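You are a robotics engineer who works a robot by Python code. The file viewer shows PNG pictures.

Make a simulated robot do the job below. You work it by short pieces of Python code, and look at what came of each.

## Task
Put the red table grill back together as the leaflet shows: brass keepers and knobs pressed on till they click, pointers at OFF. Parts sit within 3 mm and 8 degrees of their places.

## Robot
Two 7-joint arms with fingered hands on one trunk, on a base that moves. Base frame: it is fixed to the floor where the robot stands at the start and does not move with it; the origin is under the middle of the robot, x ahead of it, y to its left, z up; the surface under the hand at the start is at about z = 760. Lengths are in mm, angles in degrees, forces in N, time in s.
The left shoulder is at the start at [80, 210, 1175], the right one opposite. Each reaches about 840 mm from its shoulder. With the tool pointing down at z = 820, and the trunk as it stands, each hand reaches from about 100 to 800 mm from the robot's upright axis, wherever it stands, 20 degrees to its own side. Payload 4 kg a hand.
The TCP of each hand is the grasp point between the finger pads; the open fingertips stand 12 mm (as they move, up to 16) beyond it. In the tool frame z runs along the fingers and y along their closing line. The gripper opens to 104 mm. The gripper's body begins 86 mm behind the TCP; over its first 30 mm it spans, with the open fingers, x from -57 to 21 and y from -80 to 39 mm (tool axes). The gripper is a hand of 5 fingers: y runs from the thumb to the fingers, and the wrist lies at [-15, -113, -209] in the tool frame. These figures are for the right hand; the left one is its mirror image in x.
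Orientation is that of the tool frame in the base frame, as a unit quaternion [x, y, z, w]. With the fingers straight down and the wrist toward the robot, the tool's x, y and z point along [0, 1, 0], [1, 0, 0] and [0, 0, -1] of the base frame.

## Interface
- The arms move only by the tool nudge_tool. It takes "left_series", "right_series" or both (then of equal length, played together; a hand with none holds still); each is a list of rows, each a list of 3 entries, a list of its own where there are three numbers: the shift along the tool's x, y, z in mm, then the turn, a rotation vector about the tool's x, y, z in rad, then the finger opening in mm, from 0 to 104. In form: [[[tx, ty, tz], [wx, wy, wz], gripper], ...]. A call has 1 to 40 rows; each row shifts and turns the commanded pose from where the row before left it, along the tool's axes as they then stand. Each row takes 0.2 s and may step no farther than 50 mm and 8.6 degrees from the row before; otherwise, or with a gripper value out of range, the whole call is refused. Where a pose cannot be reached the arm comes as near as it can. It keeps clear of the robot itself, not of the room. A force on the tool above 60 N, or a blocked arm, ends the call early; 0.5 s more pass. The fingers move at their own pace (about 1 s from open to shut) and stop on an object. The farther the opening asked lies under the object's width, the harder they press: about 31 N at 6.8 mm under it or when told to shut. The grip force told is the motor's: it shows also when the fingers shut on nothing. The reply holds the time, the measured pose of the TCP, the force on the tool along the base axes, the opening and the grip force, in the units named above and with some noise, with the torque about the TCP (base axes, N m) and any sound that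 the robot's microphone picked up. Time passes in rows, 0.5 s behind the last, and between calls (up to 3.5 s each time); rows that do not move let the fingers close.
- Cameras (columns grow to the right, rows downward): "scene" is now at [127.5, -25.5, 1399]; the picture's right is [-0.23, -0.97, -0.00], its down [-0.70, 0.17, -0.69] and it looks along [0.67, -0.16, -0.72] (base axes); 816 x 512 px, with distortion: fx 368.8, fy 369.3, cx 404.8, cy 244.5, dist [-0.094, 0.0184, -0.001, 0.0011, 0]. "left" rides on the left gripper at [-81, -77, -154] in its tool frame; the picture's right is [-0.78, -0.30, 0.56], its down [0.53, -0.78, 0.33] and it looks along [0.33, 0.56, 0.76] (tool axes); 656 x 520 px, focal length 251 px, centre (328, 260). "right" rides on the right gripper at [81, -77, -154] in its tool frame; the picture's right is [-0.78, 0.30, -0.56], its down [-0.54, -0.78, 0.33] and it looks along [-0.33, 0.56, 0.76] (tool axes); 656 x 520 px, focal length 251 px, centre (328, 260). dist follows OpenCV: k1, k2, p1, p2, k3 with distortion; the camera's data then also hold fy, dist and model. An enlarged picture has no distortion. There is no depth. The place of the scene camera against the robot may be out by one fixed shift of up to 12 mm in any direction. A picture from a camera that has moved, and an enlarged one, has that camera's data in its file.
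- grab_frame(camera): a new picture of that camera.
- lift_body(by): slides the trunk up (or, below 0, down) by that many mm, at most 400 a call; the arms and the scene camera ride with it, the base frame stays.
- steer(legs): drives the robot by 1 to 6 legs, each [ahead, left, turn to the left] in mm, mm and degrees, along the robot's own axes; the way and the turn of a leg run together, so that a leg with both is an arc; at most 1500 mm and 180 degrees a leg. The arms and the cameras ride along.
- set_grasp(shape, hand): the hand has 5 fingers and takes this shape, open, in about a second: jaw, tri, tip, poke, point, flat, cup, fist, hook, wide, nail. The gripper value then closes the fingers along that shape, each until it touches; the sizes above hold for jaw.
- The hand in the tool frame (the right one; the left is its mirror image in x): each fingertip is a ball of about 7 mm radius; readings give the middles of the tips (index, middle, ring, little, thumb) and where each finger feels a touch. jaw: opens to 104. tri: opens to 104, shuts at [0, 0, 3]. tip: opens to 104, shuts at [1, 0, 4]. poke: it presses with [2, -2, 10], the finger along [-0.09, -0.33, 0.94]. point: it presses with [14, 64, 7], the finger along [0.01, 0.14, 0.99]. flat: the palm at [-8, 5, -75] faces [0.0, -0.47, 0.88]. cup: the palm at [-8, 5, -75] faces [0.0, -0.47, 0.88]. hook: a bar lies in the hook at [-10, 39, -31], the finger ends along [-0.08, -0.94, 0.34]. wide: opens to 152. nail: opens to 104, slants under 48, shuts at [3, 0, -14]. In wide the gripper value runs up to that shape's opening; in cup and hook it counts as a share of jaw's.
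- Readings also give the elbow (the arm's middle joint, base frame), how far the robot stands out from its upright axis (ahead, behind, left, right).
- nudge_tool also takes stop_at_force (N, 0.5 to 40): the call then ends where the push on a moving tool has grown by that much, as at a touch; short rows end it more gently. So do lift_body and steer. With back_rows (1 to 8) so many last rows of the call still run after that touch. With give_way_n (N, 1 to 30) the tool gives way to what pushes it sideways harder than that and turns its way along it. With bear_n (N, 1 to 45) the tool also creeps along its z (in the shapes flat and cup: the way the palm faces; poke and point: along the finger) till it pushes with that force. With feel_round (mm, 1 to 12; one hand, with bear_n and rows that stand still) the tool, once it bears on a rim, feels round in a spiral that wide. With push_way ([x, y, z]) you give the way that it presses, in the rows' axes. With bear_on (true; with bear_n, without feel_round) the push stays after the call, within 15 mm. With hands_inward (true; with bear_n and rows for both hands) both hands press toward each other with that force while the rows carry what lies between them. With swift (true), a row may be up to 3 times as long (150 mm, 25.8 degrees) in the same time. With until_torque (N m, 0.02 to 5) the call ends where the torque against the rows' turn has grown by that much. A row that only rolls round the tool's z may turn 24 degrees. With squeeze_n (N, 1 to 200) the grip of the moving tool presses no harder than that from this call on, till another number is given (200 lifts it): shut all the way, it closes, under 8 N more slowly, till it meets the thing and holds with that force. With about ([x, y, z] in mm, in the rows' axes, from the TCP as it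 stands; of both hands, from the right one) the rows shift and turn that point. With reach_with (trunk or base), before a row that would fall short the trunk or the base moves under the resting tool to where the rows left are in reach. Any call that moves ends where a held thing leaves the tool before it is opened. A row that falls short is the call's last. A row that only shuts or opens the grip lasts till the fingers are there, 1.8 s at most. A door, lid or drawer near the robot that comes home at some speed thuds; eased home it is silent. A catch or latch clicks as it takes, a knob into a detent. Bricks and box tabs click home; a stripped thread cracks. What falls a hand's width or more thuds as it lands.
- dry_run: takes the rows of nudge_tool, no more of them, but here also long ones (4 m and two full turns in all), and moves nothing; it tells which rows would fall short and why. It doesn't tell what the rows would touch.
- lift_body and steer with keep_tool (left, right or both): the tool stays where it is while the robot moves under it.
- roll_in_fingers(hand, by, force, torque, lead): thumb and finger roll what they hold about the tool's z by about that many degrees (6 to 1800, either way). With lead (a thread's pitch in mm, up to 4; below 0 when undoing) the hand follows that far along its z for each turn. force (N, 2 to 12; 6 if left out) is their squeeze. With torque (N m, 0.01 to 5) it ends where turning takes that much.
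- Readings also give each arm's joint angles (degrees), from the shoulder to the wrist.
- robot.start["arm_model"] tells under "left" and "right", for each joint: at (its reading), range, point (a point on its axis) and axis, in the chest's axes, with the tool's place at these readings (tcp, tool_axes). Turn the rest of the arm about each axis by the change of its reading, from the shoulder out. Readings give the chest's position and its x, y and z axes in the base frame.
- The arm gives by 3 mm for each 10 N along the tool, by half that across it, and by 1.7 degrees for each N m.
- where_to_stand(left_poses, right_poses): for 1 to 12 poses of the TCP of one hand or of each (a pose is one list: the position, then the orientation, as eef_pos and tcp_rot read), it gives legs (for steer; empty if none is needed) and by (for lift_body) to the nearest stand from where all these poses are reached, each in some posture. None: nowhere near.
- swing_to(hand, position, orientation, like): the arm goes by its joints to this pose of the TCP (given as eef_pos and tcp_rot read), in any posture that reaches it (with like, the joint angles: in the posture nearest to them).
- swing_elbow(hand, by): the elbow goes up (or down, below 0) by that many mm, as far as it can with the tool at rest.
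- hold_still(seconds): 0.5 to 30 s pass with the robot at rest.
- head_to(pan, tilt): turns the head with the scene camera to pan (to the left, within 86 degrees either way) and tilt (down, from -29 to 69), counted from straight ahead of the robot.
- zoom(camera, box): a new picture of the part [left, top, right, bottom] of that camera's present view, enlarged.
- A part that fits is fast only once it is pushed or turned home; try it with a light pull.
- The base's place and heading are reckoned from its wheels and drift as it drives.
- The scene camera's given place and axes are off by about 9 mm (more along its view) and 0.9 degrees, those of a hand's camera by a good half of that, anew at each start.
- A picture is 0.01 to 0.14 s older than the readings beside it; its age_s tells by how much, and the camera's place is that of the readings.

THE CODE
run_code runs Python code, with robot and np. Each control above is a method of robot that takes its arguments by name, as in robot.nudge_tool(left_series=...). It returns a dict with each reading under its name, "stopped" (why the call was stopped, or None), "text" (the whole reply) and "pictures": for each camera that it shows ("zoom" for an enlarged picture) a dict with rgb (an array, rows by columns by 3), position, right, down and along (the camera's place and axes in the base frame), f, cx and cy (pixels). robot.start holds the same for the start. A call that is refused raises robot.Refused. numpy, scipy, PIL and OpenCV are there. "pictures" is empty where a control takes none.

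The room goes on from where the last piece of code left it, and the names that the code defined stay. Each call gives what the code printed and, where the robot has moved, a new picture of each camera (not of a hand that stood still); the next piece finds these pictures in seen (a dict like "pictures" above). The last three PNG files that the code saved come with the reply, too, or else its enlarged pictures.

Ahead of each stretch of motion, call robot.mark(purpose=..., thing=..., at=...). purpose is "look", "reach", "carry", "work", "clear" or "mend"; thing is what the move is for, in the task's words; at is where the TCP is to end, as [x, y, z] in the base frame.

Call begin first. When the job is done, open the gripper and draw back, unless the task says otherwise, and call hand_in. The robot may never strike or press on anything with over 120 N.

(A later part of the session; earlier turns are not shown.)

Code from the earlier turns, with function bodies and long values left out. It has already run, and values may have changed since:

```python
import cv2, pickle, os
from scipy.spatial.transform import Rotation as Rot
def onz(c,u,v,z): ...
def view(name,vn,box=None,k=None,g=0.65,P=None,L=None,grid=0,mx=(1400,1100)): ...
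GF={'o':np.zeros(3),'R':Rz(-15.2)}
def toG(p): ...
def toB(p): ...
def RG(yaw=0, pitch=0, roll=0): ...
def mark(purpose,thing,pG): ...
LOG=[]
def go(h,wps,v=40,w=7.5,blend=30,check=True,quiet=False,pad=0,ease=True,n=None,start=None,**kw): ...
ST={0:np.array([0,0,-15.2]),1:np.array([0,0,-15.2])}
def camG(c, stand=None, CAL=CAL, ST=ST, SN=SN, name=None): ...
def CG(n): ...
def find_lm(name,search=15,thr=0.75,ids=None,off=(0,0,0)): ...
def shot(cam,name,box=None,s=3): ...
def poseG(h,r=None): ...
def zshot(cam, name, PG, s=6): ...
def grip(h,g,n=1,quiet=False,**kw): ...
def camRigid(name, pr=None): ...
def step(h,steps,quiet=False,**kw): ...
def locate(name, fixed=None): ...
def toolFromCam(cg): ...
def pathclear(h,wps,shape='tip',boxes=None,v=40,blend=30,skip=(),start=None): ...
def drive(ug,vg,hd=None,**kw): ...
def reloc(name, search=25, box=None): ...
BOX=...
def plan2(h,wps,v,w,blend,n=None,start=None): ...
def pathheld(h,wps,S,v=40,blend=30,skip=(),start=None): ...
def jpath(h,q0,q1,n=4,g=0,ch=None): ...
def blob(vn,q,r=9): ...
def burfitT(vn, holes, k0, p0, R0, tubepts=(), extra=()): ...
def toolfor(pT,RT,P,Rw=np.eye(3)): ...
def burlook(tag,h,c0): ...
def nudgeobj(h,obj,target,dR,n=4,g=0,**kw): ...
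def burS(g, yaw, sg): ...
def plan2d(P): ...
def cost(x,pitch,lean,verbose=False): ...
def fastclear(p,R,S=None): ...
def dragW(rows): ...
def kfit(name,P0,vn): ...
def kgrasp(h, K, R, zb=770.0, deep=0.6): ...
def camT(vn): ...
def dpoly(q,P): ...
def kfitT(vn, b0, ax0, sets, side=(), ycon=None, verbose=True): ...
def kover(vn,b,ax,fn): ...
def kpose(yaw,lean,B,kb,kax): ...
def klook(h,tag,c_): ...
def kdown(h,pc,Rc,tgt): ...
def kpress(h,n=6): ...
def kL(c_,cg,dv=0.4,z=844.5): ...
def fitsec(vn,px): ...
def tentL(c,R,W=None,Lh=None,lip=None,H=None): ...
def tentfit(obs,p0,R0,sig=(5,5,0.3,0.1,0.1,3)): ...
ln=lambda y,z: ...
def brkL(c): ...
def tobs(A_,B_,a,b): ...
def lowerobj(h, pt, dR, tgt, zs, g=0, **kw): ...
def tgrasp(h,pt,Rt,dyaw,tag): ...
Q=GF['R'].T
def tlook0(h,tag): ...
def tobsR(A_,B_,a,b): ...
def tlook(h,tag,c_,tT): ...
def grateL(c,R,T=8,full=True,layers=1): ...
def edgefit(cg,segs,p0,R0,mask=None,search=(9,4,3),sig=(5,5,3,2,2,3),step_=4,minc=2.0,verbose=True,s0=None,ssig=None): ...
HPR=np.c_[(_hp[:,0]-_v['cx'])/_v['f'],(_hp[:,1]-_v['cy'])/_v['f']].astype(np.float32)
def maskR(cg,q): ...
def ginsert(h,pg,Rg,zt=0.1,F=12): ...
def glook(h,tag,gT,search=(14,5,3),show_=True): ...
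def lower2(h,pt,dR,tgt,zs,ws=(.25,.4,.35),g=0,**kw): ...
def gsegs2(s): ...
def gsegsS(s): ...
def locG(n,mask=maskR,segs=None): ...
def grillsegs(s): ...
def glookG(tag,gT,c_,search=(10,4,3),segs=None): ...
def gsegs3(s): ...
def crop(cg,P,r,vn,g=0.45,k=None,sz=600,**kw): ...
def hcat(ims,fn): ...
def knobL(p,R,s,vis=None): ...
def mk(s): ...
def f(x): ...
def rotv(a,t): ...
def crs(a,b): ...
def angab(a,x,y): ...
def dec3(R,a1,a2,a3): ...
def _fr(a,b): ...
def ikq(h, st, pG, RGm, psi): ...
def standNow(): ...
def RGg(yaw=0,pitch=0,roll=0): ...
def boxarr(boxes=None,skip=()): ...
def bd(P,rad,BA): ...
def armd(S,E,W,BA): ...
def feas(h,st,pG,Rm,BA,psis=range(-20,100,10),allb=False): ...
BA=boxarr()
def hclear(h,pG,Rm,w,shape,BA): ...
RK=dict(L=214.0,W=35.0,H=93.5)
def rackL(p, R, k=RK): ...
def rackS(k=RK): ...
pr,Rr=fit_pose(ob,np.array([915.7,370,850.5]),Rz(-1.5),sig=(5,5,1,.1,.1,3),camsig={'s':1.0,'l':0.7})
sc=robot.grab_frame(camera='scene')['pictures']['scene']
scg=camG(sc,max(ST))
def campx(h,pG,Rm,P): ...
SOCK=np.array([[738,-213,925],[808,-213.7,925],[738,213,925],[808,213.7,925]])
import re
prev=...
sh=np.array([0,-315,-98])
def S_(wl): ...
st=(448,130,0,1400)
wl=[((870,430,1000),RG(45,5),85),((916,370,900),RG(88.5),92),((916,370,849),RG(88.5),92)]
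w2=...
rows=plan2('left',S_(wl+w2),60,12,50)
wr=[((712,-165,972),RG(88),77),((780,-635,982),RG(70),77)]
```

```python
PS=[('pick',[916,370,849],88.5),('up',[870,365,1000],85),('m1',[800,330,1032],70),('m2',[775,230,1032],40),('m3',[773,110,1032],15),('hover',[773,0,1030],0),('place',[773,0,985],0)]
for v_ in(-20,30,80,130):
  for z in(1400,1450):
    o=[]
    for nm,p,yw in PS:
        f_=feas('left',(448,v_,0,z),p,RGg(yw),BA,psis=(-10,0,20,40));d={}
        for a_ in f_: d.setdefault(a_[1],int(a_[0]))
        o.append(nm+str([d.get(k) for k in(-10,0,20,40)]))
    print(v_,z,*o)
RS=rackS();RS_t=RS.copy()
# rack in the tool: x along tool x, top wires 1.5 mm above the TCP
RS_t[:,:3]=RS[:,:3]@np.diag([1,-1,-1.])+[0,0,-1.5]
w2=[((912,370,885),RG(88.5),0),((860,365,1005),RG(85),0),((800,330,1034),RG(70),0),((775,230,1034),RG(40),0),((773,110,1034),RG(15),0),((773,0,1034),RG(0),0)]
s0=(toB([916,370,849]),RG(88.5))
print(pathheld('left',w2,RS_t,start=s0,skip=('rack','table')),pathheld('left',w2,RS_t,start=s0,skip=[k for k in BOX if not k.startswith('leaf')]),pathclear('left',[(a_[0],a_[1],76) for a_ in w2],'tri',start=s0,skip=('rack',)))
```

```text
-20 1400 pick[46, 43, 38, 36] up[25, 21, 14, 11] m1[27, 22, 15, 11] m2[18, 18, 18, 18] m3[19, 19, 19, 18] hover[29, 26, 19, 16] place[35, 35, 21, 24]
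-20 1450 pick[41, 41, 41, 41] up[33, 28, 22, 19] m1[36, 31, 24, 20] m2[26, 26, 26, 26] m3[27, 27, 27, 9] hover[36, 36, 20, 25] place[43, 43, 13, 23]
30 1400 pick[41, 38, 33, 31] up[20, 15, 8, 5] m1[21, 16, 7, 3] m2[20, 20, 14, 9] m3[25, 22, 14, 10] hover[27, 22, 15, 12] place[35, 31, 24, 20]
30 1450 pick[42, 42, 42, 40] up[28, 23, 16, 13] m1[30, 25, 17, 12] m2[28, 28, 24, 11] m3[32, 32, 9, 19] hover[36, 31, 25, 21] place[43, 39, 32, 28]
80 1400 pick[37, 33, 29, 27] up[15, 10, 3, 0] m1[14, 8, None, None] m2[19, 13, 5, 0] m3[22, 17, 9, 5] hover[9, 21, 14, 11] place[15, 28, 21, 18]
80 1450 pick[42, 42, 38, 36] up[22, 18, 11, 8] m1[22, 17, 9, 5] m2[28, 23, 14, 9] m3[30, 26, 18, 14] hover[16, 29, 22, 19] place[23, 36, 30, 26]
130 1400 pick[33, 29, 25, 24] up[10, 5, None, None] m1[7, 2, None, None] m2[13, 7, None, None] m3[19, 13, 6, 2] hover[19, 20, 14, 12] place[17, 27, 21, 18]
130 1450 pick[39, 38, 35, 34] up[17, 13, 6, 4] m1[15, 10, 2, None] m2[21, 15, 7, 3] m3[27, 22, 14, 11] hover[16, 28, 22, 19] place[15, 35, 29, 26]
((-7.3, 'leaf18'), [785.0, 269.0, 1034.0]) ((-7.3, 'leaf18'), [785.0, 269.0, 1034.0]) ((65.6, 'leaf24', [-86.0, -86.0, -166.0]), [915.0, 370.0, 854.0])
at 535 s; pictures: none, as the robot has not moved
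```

```python
w2=[((912,371,885),RG(88.5),0),((850,385,985),RG(85),0),((765,395,1036),RG(62),0),((748,300,1036),RG(32),0),((765,120,1036),RG(10),0),((773,0,1034),RG(0),0)]
print(pathheld('left',w2,RS_t,start=s0,skip=('rack','table'),blend=50),pathheld('left',w2,RS_t,start=s0,skip=[k for k in BOX if not k.startswith('leaf')],blend=50))
for v_ in(30,50,70):
    o=[]
    for p,R_,g in w2:
        f_=feas('left',(448,v_,0,1450),p,Q@R_,BA,psis=(-10,0,20,40));d={}
        for a_ in f_: d.setdefault(a_[1],(int(a_[0])))
        o.append(str([d.get(k) for k in(-10,0,20,40)])+str(f_[0][2][:2]))
    print(v_,*o)
for p,yw in[((770,-330,1120),70),((760,-330,1110),60)]: print(p,yw,campx('right',p,RGg(yw),SOCK))
```

```text
((15.2, 'wallR'), [772.0, 14.0, 1034.0]) ((31.7, 'leaf16'), [755.0, 340.0, 1036.0])
30 [43, 40, 35, 33][-12, 19] [32, 28, 21, 17][-49, 8] [29, 29, 29, 29][46, -19] [21, 21, 21, 21][21, -34] [28, 28, 15, 14][-20, -20] [35, 31, 24, 20][30, -8]
50 [41, 38, 34, 31][-15, 19] [30, 25, 18, 15][-55, 8] [28, 28, 28, 27][38, -20] [21, 21, 21, 21][11, -34] [30, 30, 7, 19][-19, -17] [34, 29, 23, 19][51, -8]
70 [40, 37, 32, 30][-18, 19] [28, 23, 16, 13][-59, 8] [28, 28, 28, 23][31, -21] [21, 21, 21, 21][2, -33] [33, 30, 14, 18][-16, -14] [22, 29, 22, 19][-64, 6]
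(770, -330, 1120) 70 [([236.0, 249.0], 367, False), ([281.0, 261.0], 402, False), ([269.0, 72.0], 543, False), ([298.0, 90.0], 578, False)]
(760, -330, 1110) 60 [([230.0, 248.0], 352, False), ([277.0, 253.0], 391, False), ([229.0, 45.0], 488, False), ([264.0, 63.0], 528, False)]
at 535 s; pictures: none, as the robot has not moved
```

```python
sh=np.array([0,-235,0])
wl=[((880,420,975),RG(45,5),85),((916,370,895),RG(88.5),92),((916,370,849),RG(88.5),92)]
t=robot.dry_run(left_series=plan2('left',S_(wl),35,7,50))['text'].split('\n')[0];print(t)
f_=feas('left',(448,50,0,1302),[916,370,849],RGg(88.5),BA);print([(a_[1],int(a_[0]),a_[3]) for a_ in sorted(f_,key=lambda a:a[1]) if a_[1]%20==0])
if 'every row' in t:
    mark('clear','grate',[770,-565,980])
    go('right',[((710,-160,972),RG(88),77),((770,-565,980),RG(70),77)],v=42,w=7,blend=40)
    mark('reach','warming rack',[916,370,849])
    drive(445.5,47)
    reloc('S136');Q=GF['R'].T
    print(standNow(),poseG('left')[0],poseG('right')[0])
```

```text
left hand would fall short: row 14, 15, 16, 17, 18 (row 14: joint 1 at its end (1 is at the shoulder); short by 10.0 mm and 4.0 degrees; another posture of the arm reaches the last pose; with reach_with the robot looks for a place from which the rows are in reach)
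[(-20, 30, (37.0, 'wallL')), (0, 21, (45.1, 'wallL')), (20, 15, (80.6, 'sock738_1')), (40, 13, (82.7, 'leaf23')), (60, 14, (82.7, 'leaf23')), (80, 20, (82.7, 'leaf23'))]
at 535 s; pictures: scene
```

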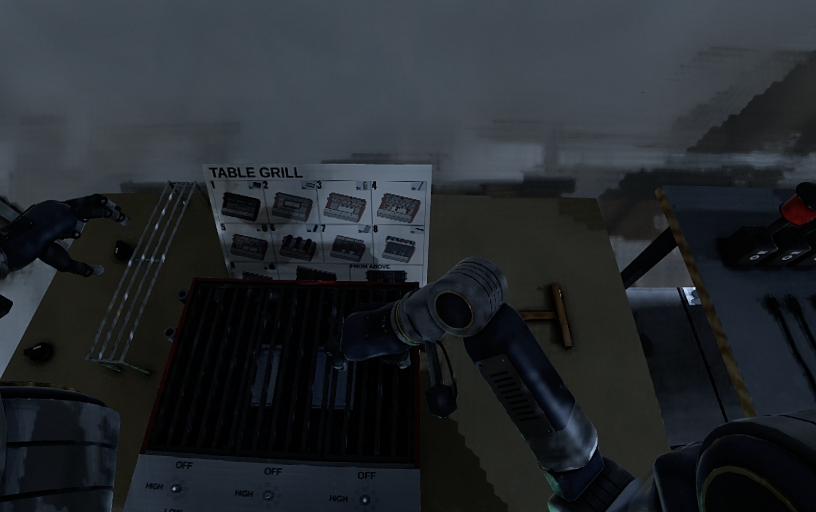

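```python
for dz in(0,-98,-148):
  sh=np.array([0,-235,dz])
  for via in[((880,420,975),45),((830,390,990),45),((800,380,1000),55),((830,380,1000),70),((870,400,1020),55)]:
    wl=[(via[0],RG(via[1],5),85),((916,370,895),RG(88.5),92),((916,370,849),RG(88.5),92)]
    print(dz,via,robot.dry_run(left_series=plan2('left',S_(wl),35,7,50))['text'].split('\n')[0][:120])
```

```text
0 ((880, 420, 975), 45) left hand would fall short: row 14, 15, 16, 17, 18 (row 14: joint 1 at its end (1 is at the shoulder); short by 10.0 mm 
0 ((830, 390, 990), 45) every row is in reach
0 ((800, 380, 1000), 55) every row is in reach
0 ((830, 380, 1000), 70) every row is in reach
0 ((870, 400, 1020), 55) left hand would fall short: row 14, 15, 16, 17, 18 (row 14: joint 1 at its end (1 is at the shoulder); short by 20.0 mm 
-98 ((880, 420, 975), 45) every row is in reach
-98 ((830, 390, 990), 45) left hand would fall short: row 17, 18, 19, 20 (row 17: the arm would meet the other arm; short by 19.0 mm and 6.0 degre
-98 ((800, 380, 1000), 55) every row is in reach
-98 ((830, 380, 1000), 70) every row is in reach
-98 ((870, 400, 1020), 55) every row is in reach
-148 ((880, 420, 975), 45) every row is in reach
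-148 ((830, 390, 990), 45) every row is in reach
-148 ((800, 380, 1000), 55) every row is in reach
-148 ((830, 380, 1000), 70) every row is in reach
-148 ((870, 400, 1020), 55) left hand would fall short: row 16, 17, 18, 19, 20 (row 16: the arm would meet the other arm; short by 25.0 mm and 6.0 d
at 535 s; pictures: scene
```

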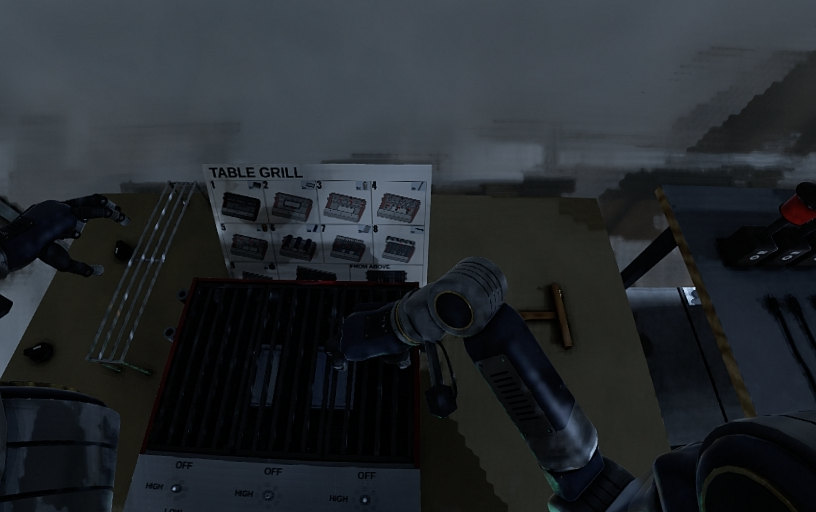

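```python
mark('clear','grate',[770,-565,980])
go('right',[((710,-160,972),RG(88),77),((770,-565,980),RG(70),77)],v=42,w=7,blend=40)
mark('reach','warming rack',[916,370,849])
drive(445.5,47)
reloc('S136');Q=GF['R'].T
print(standNow(),poseG('left')[0],poseG('right')[0])
zshot('scene','S136r',np.array([[u,v,z] for u in(680,1150) for v in(310,430) for z in(760,870)]),5)
view(CG('S136r'),'b',g=0.45,L=rackL(pr,Rr),mx=(1100,1300))
```

```text
right t 539.9 stop: None | tcp [ 771.16 -563.35  980.  ] F [-0.3, -0.6, -0.2] T [0.01, 0.03, 0.01] w 78.1 gf 0.0 elbow [ 462.26 -614.05 1108.8 ] q [-78.4, -50.3, 102.6, 96.2, 87.8, -97.7, -77.9]
   extra {"right joints allow a turn about the tool's z of": [330.0, -70.0]}
drove [ -0.2 235.3   0.1] None at [442.86  48.98   0.  ] -0.08396602641703232 None
reloc 35 marks; median px 0.18 robot [444.1  49.    0. ] drift [1.2 0.  0. ] 0.07
(np.float64(449.2710211125036), np.float64(51.034070130916135), np.float64(-0.09785527075490322), np.float64(1302.1)) [ 840.73  528.24 1040.7 ] [ 770.59 -327.01  980.9 ]
at 542 s; pictures: scene, right, left, b.png
```

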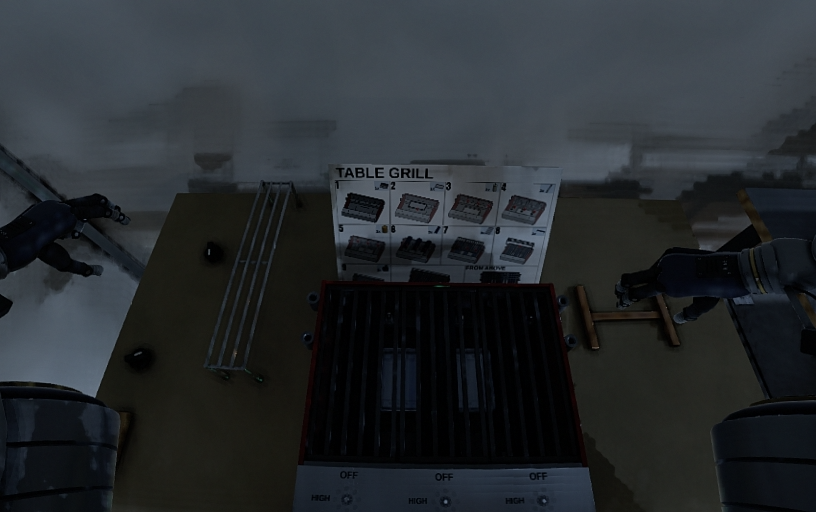

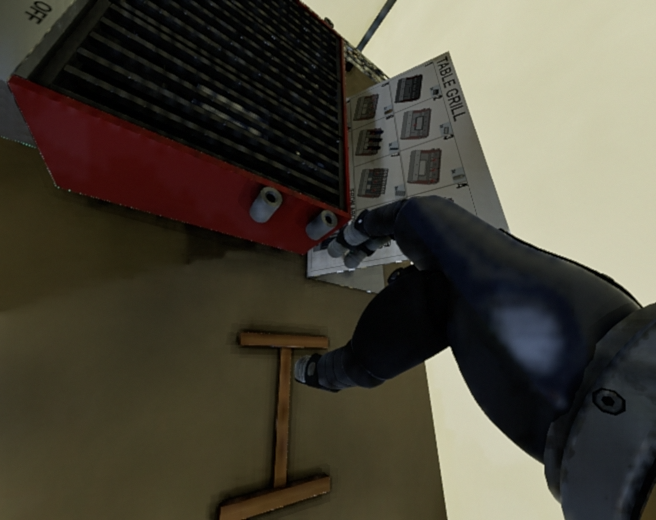

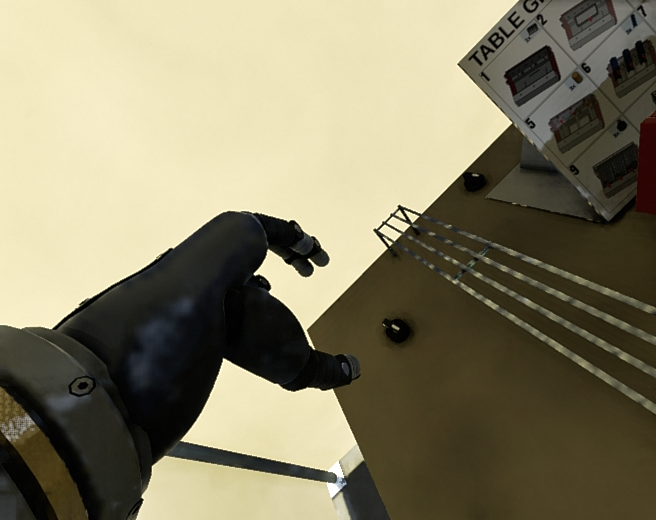

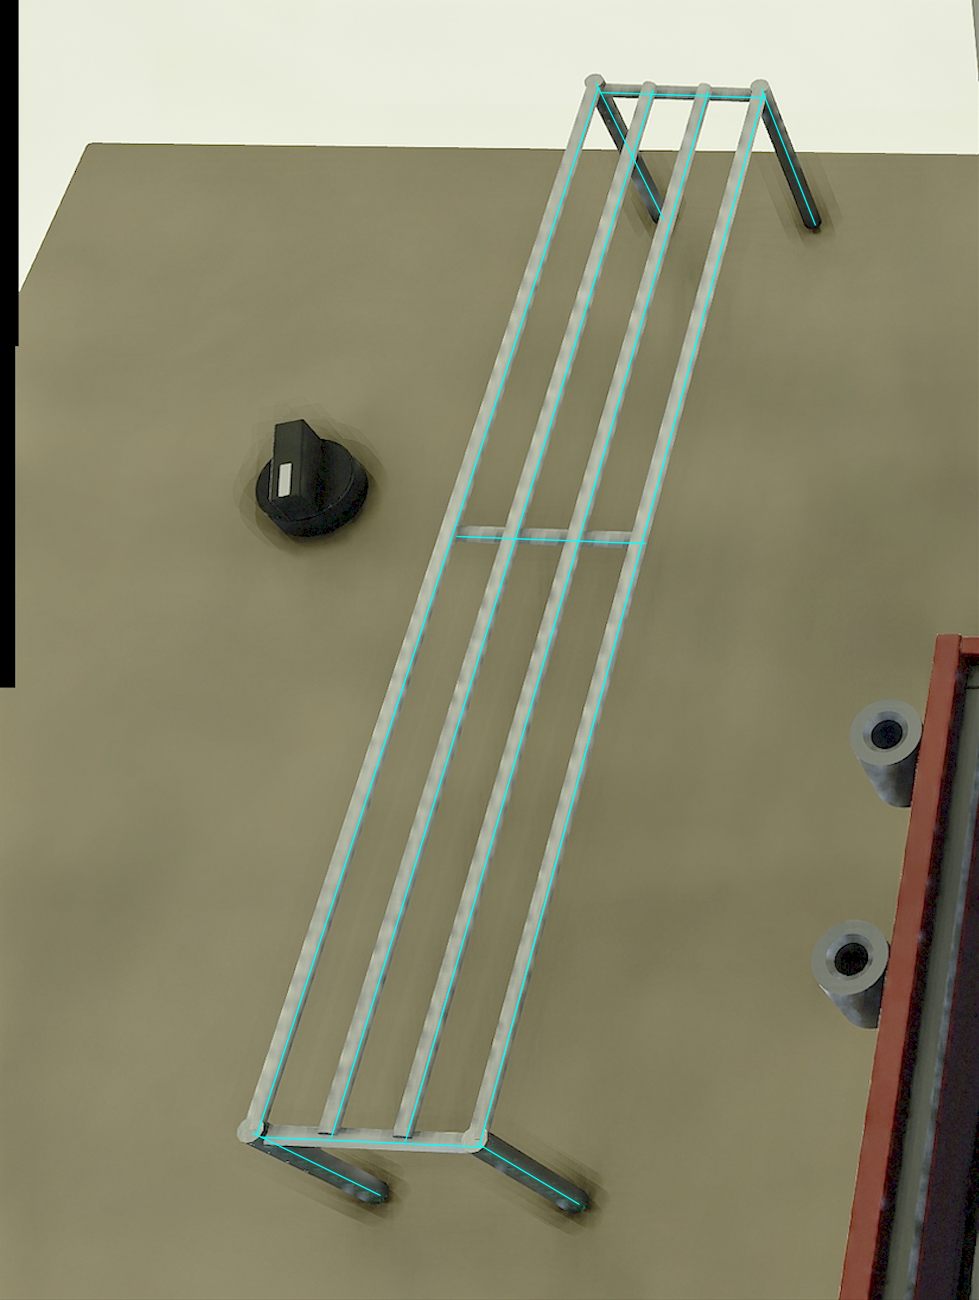

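```python
shot('left','L136',None,3);find_lm('L136',search=12);locate('L136')
zshot('left','L136k3',np.array([[1110+a,170+b,z] for a in(-100,35) for b in(-100,35) for z in(760,860)]),6)
zshot('scene','S136l',np.array([[u,213,z] for u in(715,830) for z in(890,930)]),6);zshot('scene','S136s',np.array([[u,-213,z] for u in(715,830) for z in(890,930)]),6)
zshot('scene','S136k1',np.array([[729+a,605+b,z] for a in(-35,35) for b in(-35,35) for z in(760,795)]),6)
zshot('scene','S136st',np.array([[516,v,z] for v in(-150,150) for z in(925,940)]),6)
view(CG('S136st'),'a',g=0.7,mx=(1600,800))
wl=[((830,390,990),RG(45,5),85),((915.7,369.8,885),RG(88.4),92)]
print(pathclear('left',wl,'tri',blend=50))
go('left',wl,v=35,w=7,blend=50)
shot('left','L137',None,3);view(CG('L137'),'b',g=0.6,L=rackL(pr,Rr),mx=(1500,1200))
```

```text
locate L136 16 pts, shift [ 0.22  0.22 -0.41  0.1   0.16  0.  ] med res 0.34 max 5.7
((18.5, 'rack', [0.0, -53.0, 3.0]), [916.0, 370.0, 885.0])
left t 546.9 stop: None | tcp [915.81 369.04 885.2 ] F [0.5, -0.9, 0.8] T [0.03, 0.0, -0.04] w 93.4 gf 0.0 elbow [ 645.55   87.58 1087.8 ] q [-49.8, 44.4, 84.7, 83.1, -76.8, -69.6, 63.2]
   extra {"left joints allow a turn about the tool's z of": [180.0, -120.0]}
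at 547 s; pictures: scene, left, a.png, b.png
```

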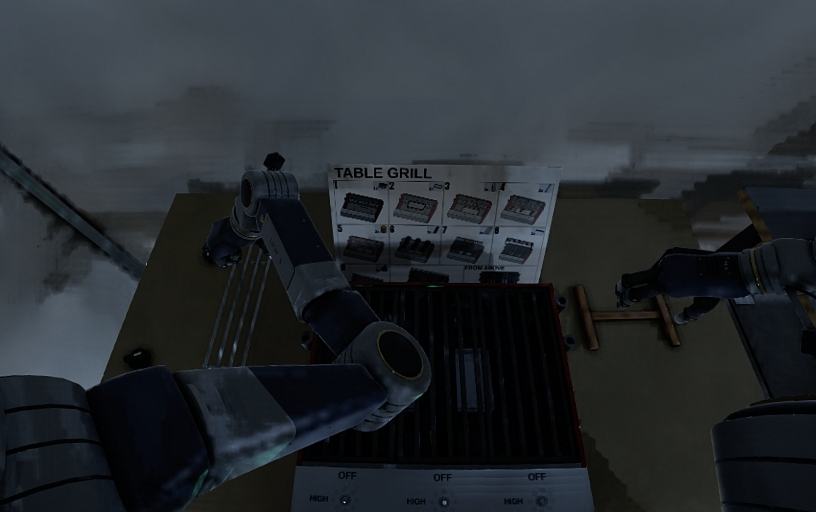

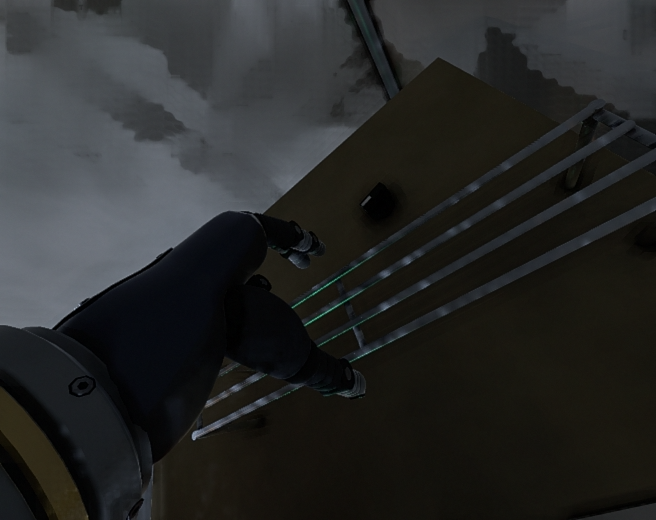

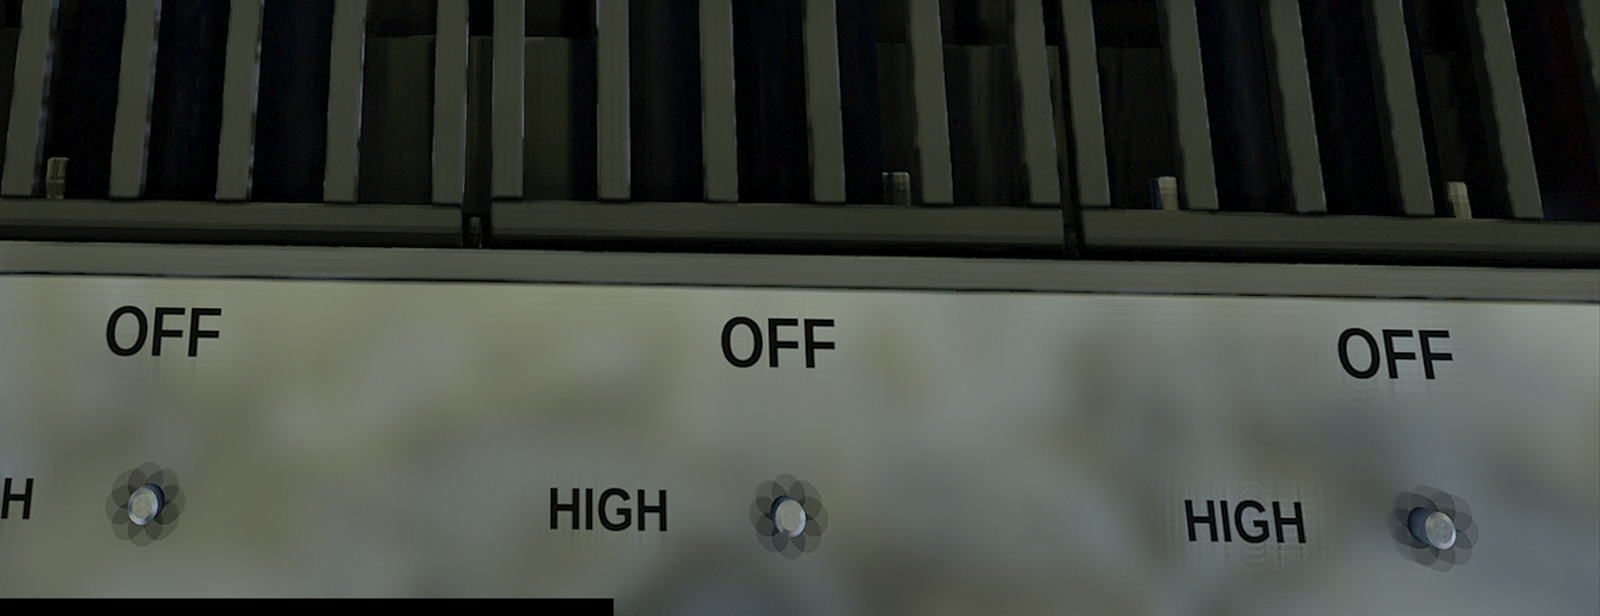

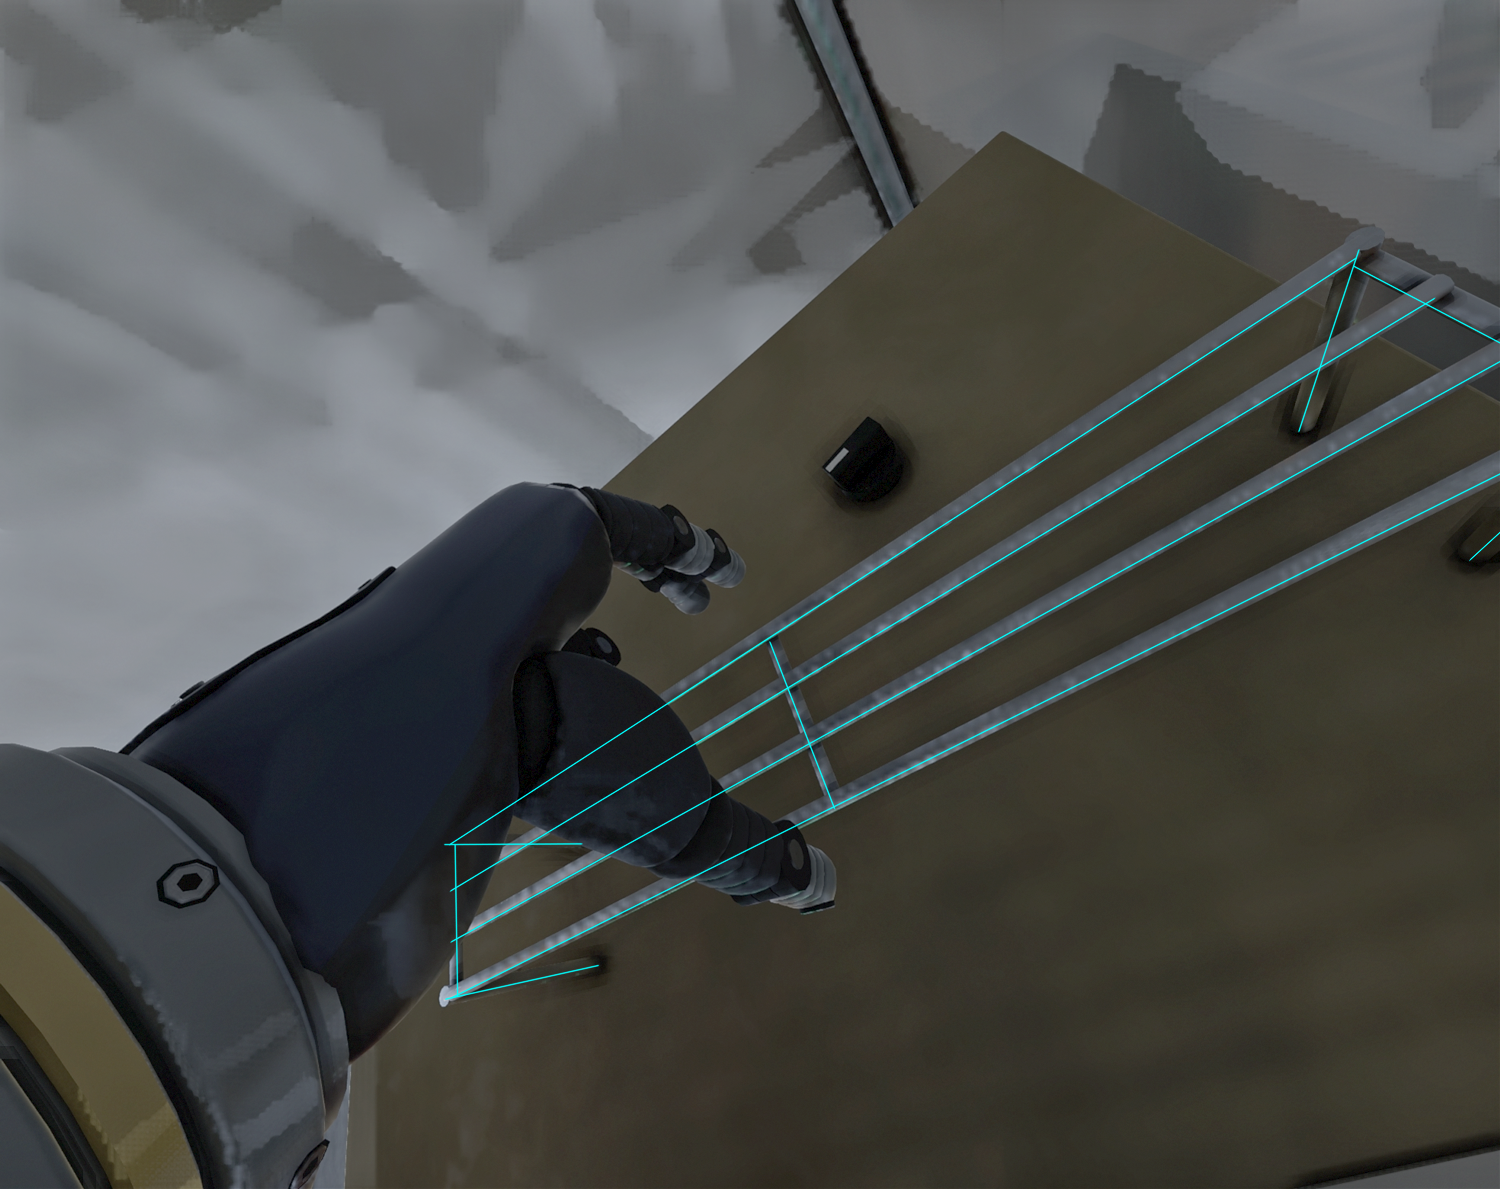

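```python
def maskL(cg,q): return cv2.pointPolygonTest(HPR,(-float((q[0]-cg['cx'])/cg['f']),float((q[1]-cg['cy'])/cg['f'])),False)>=0
def rackC(s):
    L,W,H,rw,rl,dz=s;C=[]
    for y in np.linspace(-W,W,4): C+=[([-L+10,y,0],[-8,y,0],rw),([8,y,0],[L-10,y,0],rw)]
    C+=[([a*L,b*W,-14],[a*L,b*W,12-H],rl) for a in(1,-1) for b in(1,-1)]
    ys=np.linspace(-W,W,4)
    C+=[([x,ys[i]+6,dz],[x,ys[i+1]-6,dz],rw) for x in(-L,0,L) for i in range(3)]
    return C
def silh(cyls,cm):
    S=[]
    for A,B,r in cyls:
        A,B=np.array(A,float),np.array(B,float);d=(B-A)/np.linalg.norm(B-A);e=cm-A;e-=d*(d@e);D=np.linalg.norm(e);e/=D;n=np.cross(d,e);c=r/D;s=np.sqrt(1-c*c)
        for sg in(1,-1): o=r*(c*e+sg*s*n);S.append((A+o,B+o,0))
    return S
RKS=np.array([214,35,93.5,3,4,-3.])
def rackfit(cg,p0,R0,mask=None,search=(7,4,3),sig=(3,3,3,1,1,1),free=None,**kw):
    cm=R0.T@(cg['position']-p0)
    if free is None: return edgefit(cg,lambda s:silh(rackC(RKS),cm),p0,R0,mask=mask,search=search,sig=sig,step_=5,minc=1.0,**kw)
    return edgefit(cg,lambda s:silh(rackC(s),cm),p0,R0,mask=mask,search=search,sig=sig,step_=5,minc=1.0,s0=RKS,ssig=free,**kw)
def rackSil(cg,p,R): return [np.array([p+R@a,p+R@b]) for a,b,_ in silh(rackC(RKS),R.T@(cg['position']-p))]
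p1,R1,s1_=rackfit(CG('S136r'),pr+[0,0,1],Rr,search=(8,5,3),sig=(3,3,1,.1,.1,1),free=(1,.5,.01,.4,.4,.3))
p1,R1,s1_=rackfit(CG('S135'),pr+[0,0,1],Rr,search=(8,5,3),sig=(3,3,1,.1,.1,1),free=(1,.5,.01,.4,.4,.3))
cg=camRigid('L137') if False else CG('L137')
p2,R2,s2_=rackfit(cg,pr+[0,0,1.5],Rr,mask=maskL,search=(8,5,3),free=(.3,.1,.01,.4,.4,.5))
pc,Rc=toolFromCam(cg);print('in tool',Rc.T@(p2-pc),Rot.from_matrix(Rc.T@R2@np.diag([-1,1,-1.])).as_rotvec(degrees=True),pc,poseG('left')[0])
view(cg,'b',box=[500,250,1968,1400],g=0.5,L=rackSil(cg,p2,R2),mx=(1500,1200))
```

```text
edgefit 748 pts [39 39 38 39 39 39 39 39 39 39 39 39 39 39 38 38 11 10 13 13 13  8 13 13  2  2  1  2  2  2  2  2  2  1  2  1  2  2  2  2  2  2] med px 0.48 pose [917.01 370.83 851.79] [-1.58  0.    0.05] [214.15  35.15  93.5    2.62   3.95  -3.96] sd [0.57 0.48 0.99 0.11 0.07 0.04 0.36 0.07 0.01 0.03 0.04 0.37]
edgefit 616 pts [27 39 39 39 27 39 27 39 13 39 18 38 13 39 28 39 11  8 11  6 10 11 13  9  1  2  2  2  2  2  2  2  2  2  2  2  2  2  2  2  2  1] med px 0.17 pose [916.83 370.64 851.82] [-1.54  0.   -0.07] [214.19  35.1   93.5    2.98   3.94  -3.91] sd [0.56 0.84 0.99 0.11 0.05 0.04 0.35 0.08 0.01 0.01 0.04 0.28]
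edgefit 496 pts [19 21 35 36 20 22 39 39 13 11 39 39  9  9 39 39 10  7  2  0  4  1  9 10  2  2  0  1  0  0  2  2  2  2  2  2  0  0  1  2  2  2] med px 0.15 pose [917.87 370.49 853.22] [-1.52  0.02  0.11] [214.02  34.99  93.5    2.97   3.99  -4.07] sd [0.13 0.12 0.27 0.06 0.03 0.01 0.27 0.05 0.01 0.01 0.04 0.17]
in tool [-2.72  2.55 32.93] [ 0.16  0.   -0.15] [915.09 367.86 886.14] [915.81 369.04 885.2 ]
at 547 s; pictures: b.png
```

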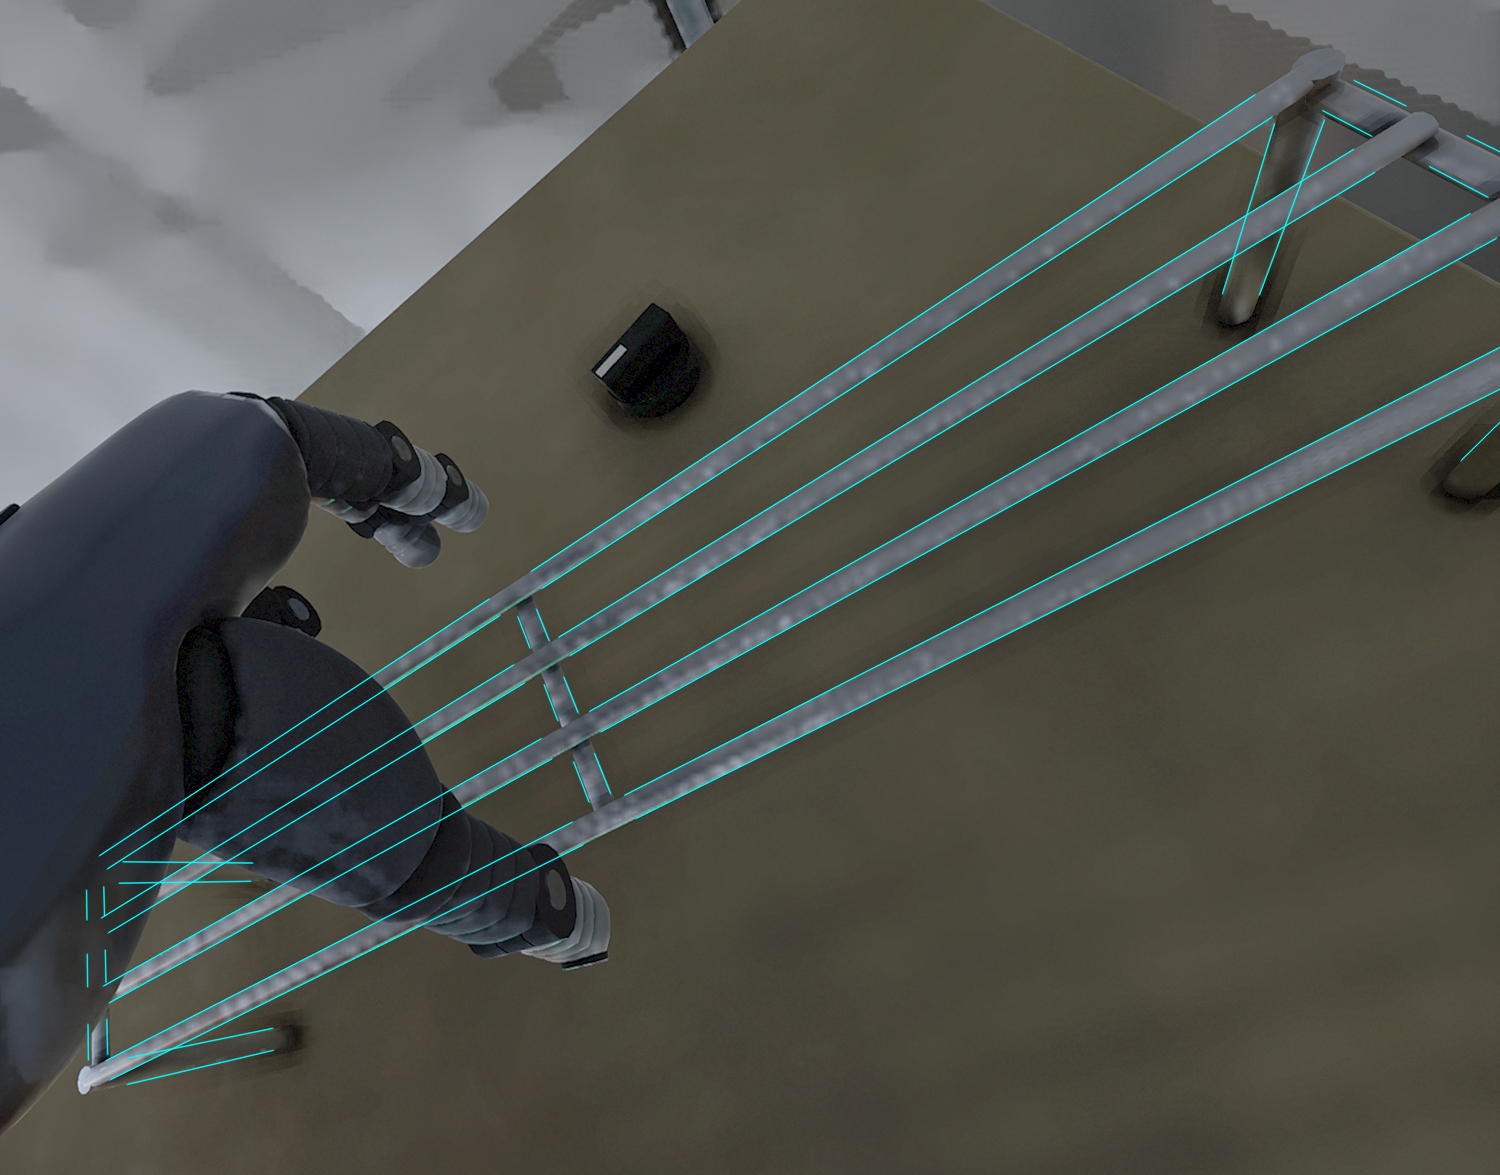

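```python
RKS=np.array([214,35,95,3,4,-4.]);RK['H']=95
d=Rc@(Rc.T@(p2-pc)-np.array([-0.2,-0.3,-1.5]));print(d)
S=[(np.array([d[0]*a_,d[1]*a_,d[2]*b_]),None,g_) for a_,b_,g_ in[(.5,.15,91),(.5,.3,90),(0,.3,88),(0,.17,88),(0,.08,88)]]
step('left',S)
def rlook(tag,rT=None,box=[500,250,1968,1400],show=True):
    n='L'+tag;shot('left',n,None,3);cg=CG(n);pc,Rc=toolFromCam(cg)
    p0,R0=(pc+Rc@rT[0],Rc@rT[1])
    p,R,_=rackfit(cg,p0,R0,mask=maskL,search=(12,6,3));rT=(Rc.T@(p-pc),Rc.T@R)
    print('in tool',rT[0].round(2),Rot.from_matrix(rT[1]@np.diag([-1,1,-1.])).as_rotvec(degrees=True).round(2))
    if show: view(cg,'b',box=box,g=0.5,L=rackSil(cg,p,R),mx=(1400,1100))
    return rT,cg,p,R
rT,cg,p2,R2=rlook('138',(np.array([-0.2,-0.3,-1.5]),Rc.T@R2))
```

```text
[  2.59   2.94 -34.42]
left t 548.4 stop: None | tcp [917.87 370.76 850.1 ] F [-0.3, -0.1, -0.1] T [0.01, -0.02, -0.01] w 88.6 gf 0.0 elbow [ 649.32   92.9  1078.5 ] q [-48.2, 42.2, 85.9, 77.4, -76.6, -65.9, 67.6]
   extra {"left joints allow a turn about the tool's z of": [240.0, -110.0]}
edgefit 407 pts [21 20 32 33 12  9 36 34  3  3 33 39  5  5 26 35 12 10  0  0  2  2  9 10  1  0  0  0  0  0  2  2  2  2  2  2  0  0  0  0  1  2] med px 0.25 pose [917.24 371.27 852.41] [-1.47 -0.04  0.17] [] sd [0.08 0.03 0.08 0.04 0.03 0.01]
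in tool [ 0.23 -0.35 -1.94] [ 0.18 -0.   -0.13]
at 548 s; pictures: scene, left, b.png
```

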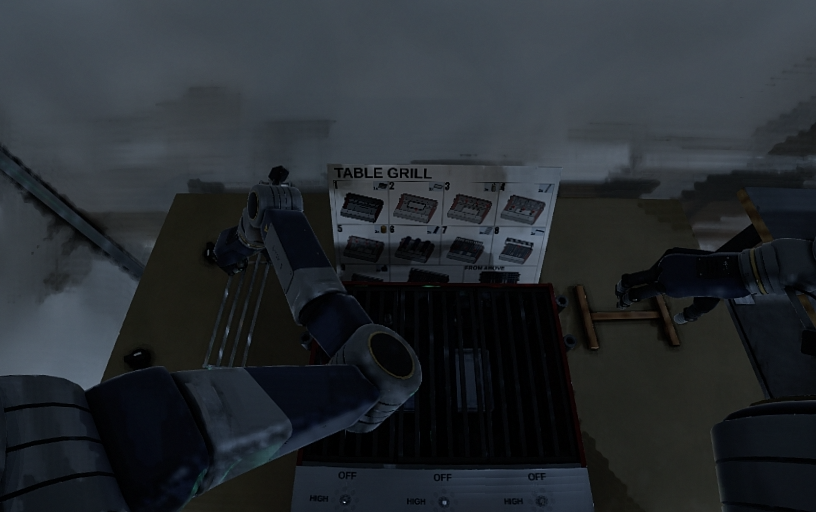

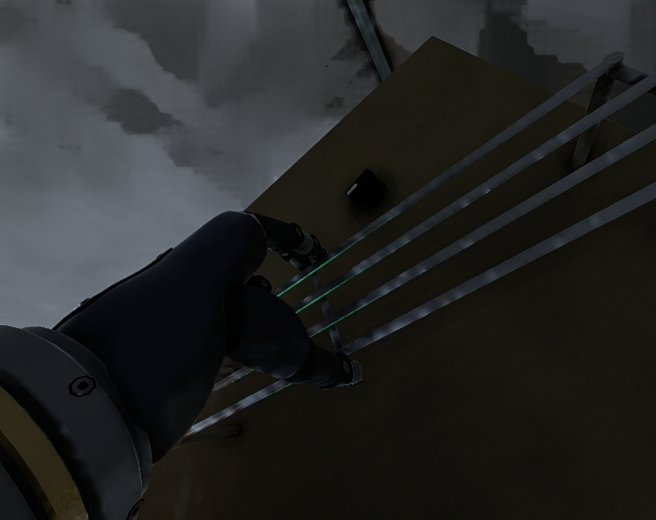

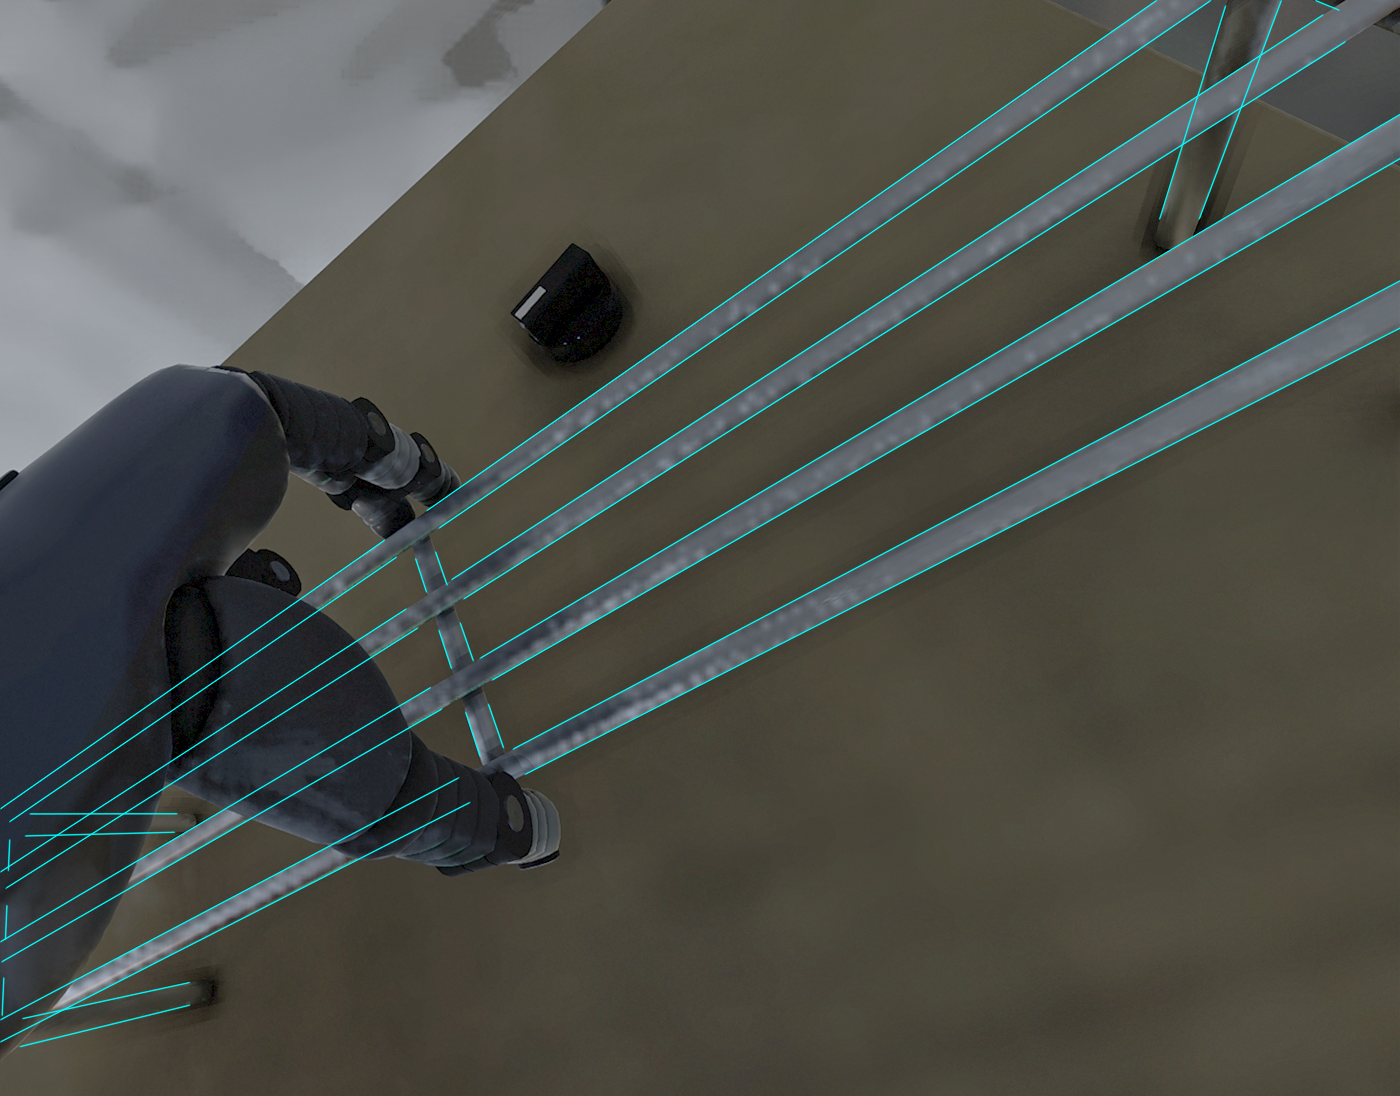

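```python
r=grip('left',0,squeeze_n=20)
rT,cg,p2,R2=rlook('139',rT,show=False)
if abs(rT[0][2]+1.5)<3 and 68<r['left_grip_width']<80:
    mark('carry','warming rack',[773,0,990])
    r=step('left',[([0,0,2],None,0),([0,0,4],None,0),([0,0,6],None,0),([0,0,4],None,0)])
    rT,cg,p2,R2=rlook('140',rT)
```

```text
left t 550.6 stop: None | tcp [918.07 371.22 849.9 ] F [-0.4, 0.6, 0.5] T [-0.03, 0.0, -0.01] w 58.9 gf 19.9 elbow [ 649.32   92.9  1078.5 ] q [-48.2, 42.2, 85.9, 77.5, -76.5, -65.8, 67.5]
   extra {'left_mean force': [0.26, -0.01, 0.17], 'left_touch': [[-9.2, 39.8, -10.2], [7.7, 38.8, -9.1], None, None, [1.0, -35.4, -3.0]], 'right_mean force': [-0.02, -0.07, -0.07], "left joints allow a turn about the tool's z of": [240.0, -110.0]}
   tips [[-9.1, 39.1, 2.8], [8.6, 33.5, 3.4], [25.1, -5.4, -64.2], [36.5, -5.7, -68.6], [1.2, -38.7, 2.9]]
edgefit 159 pts [13 19 12 15  1  7 12 15  0  3  5 17  0  1  1 16  3  5  0  0  2  2  0  2  1  0  0  0  0  0  0  0  1  2  0  1  0  0  0  0  1  2] med px 1.38 pose [914.35 372.15 851.87] [-1.75 -1.2  -2.25] [] sd [0.2  0.06 0.13 0.14 0.07 0.03]
in tool [ 3.25 -0.03 -1.66] [ 2.57 -1.14  0.16]
at 551 s; pictures: scene, left, 2203_zoom.png, 2204_zoom.png, 2205_zoom.png
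```

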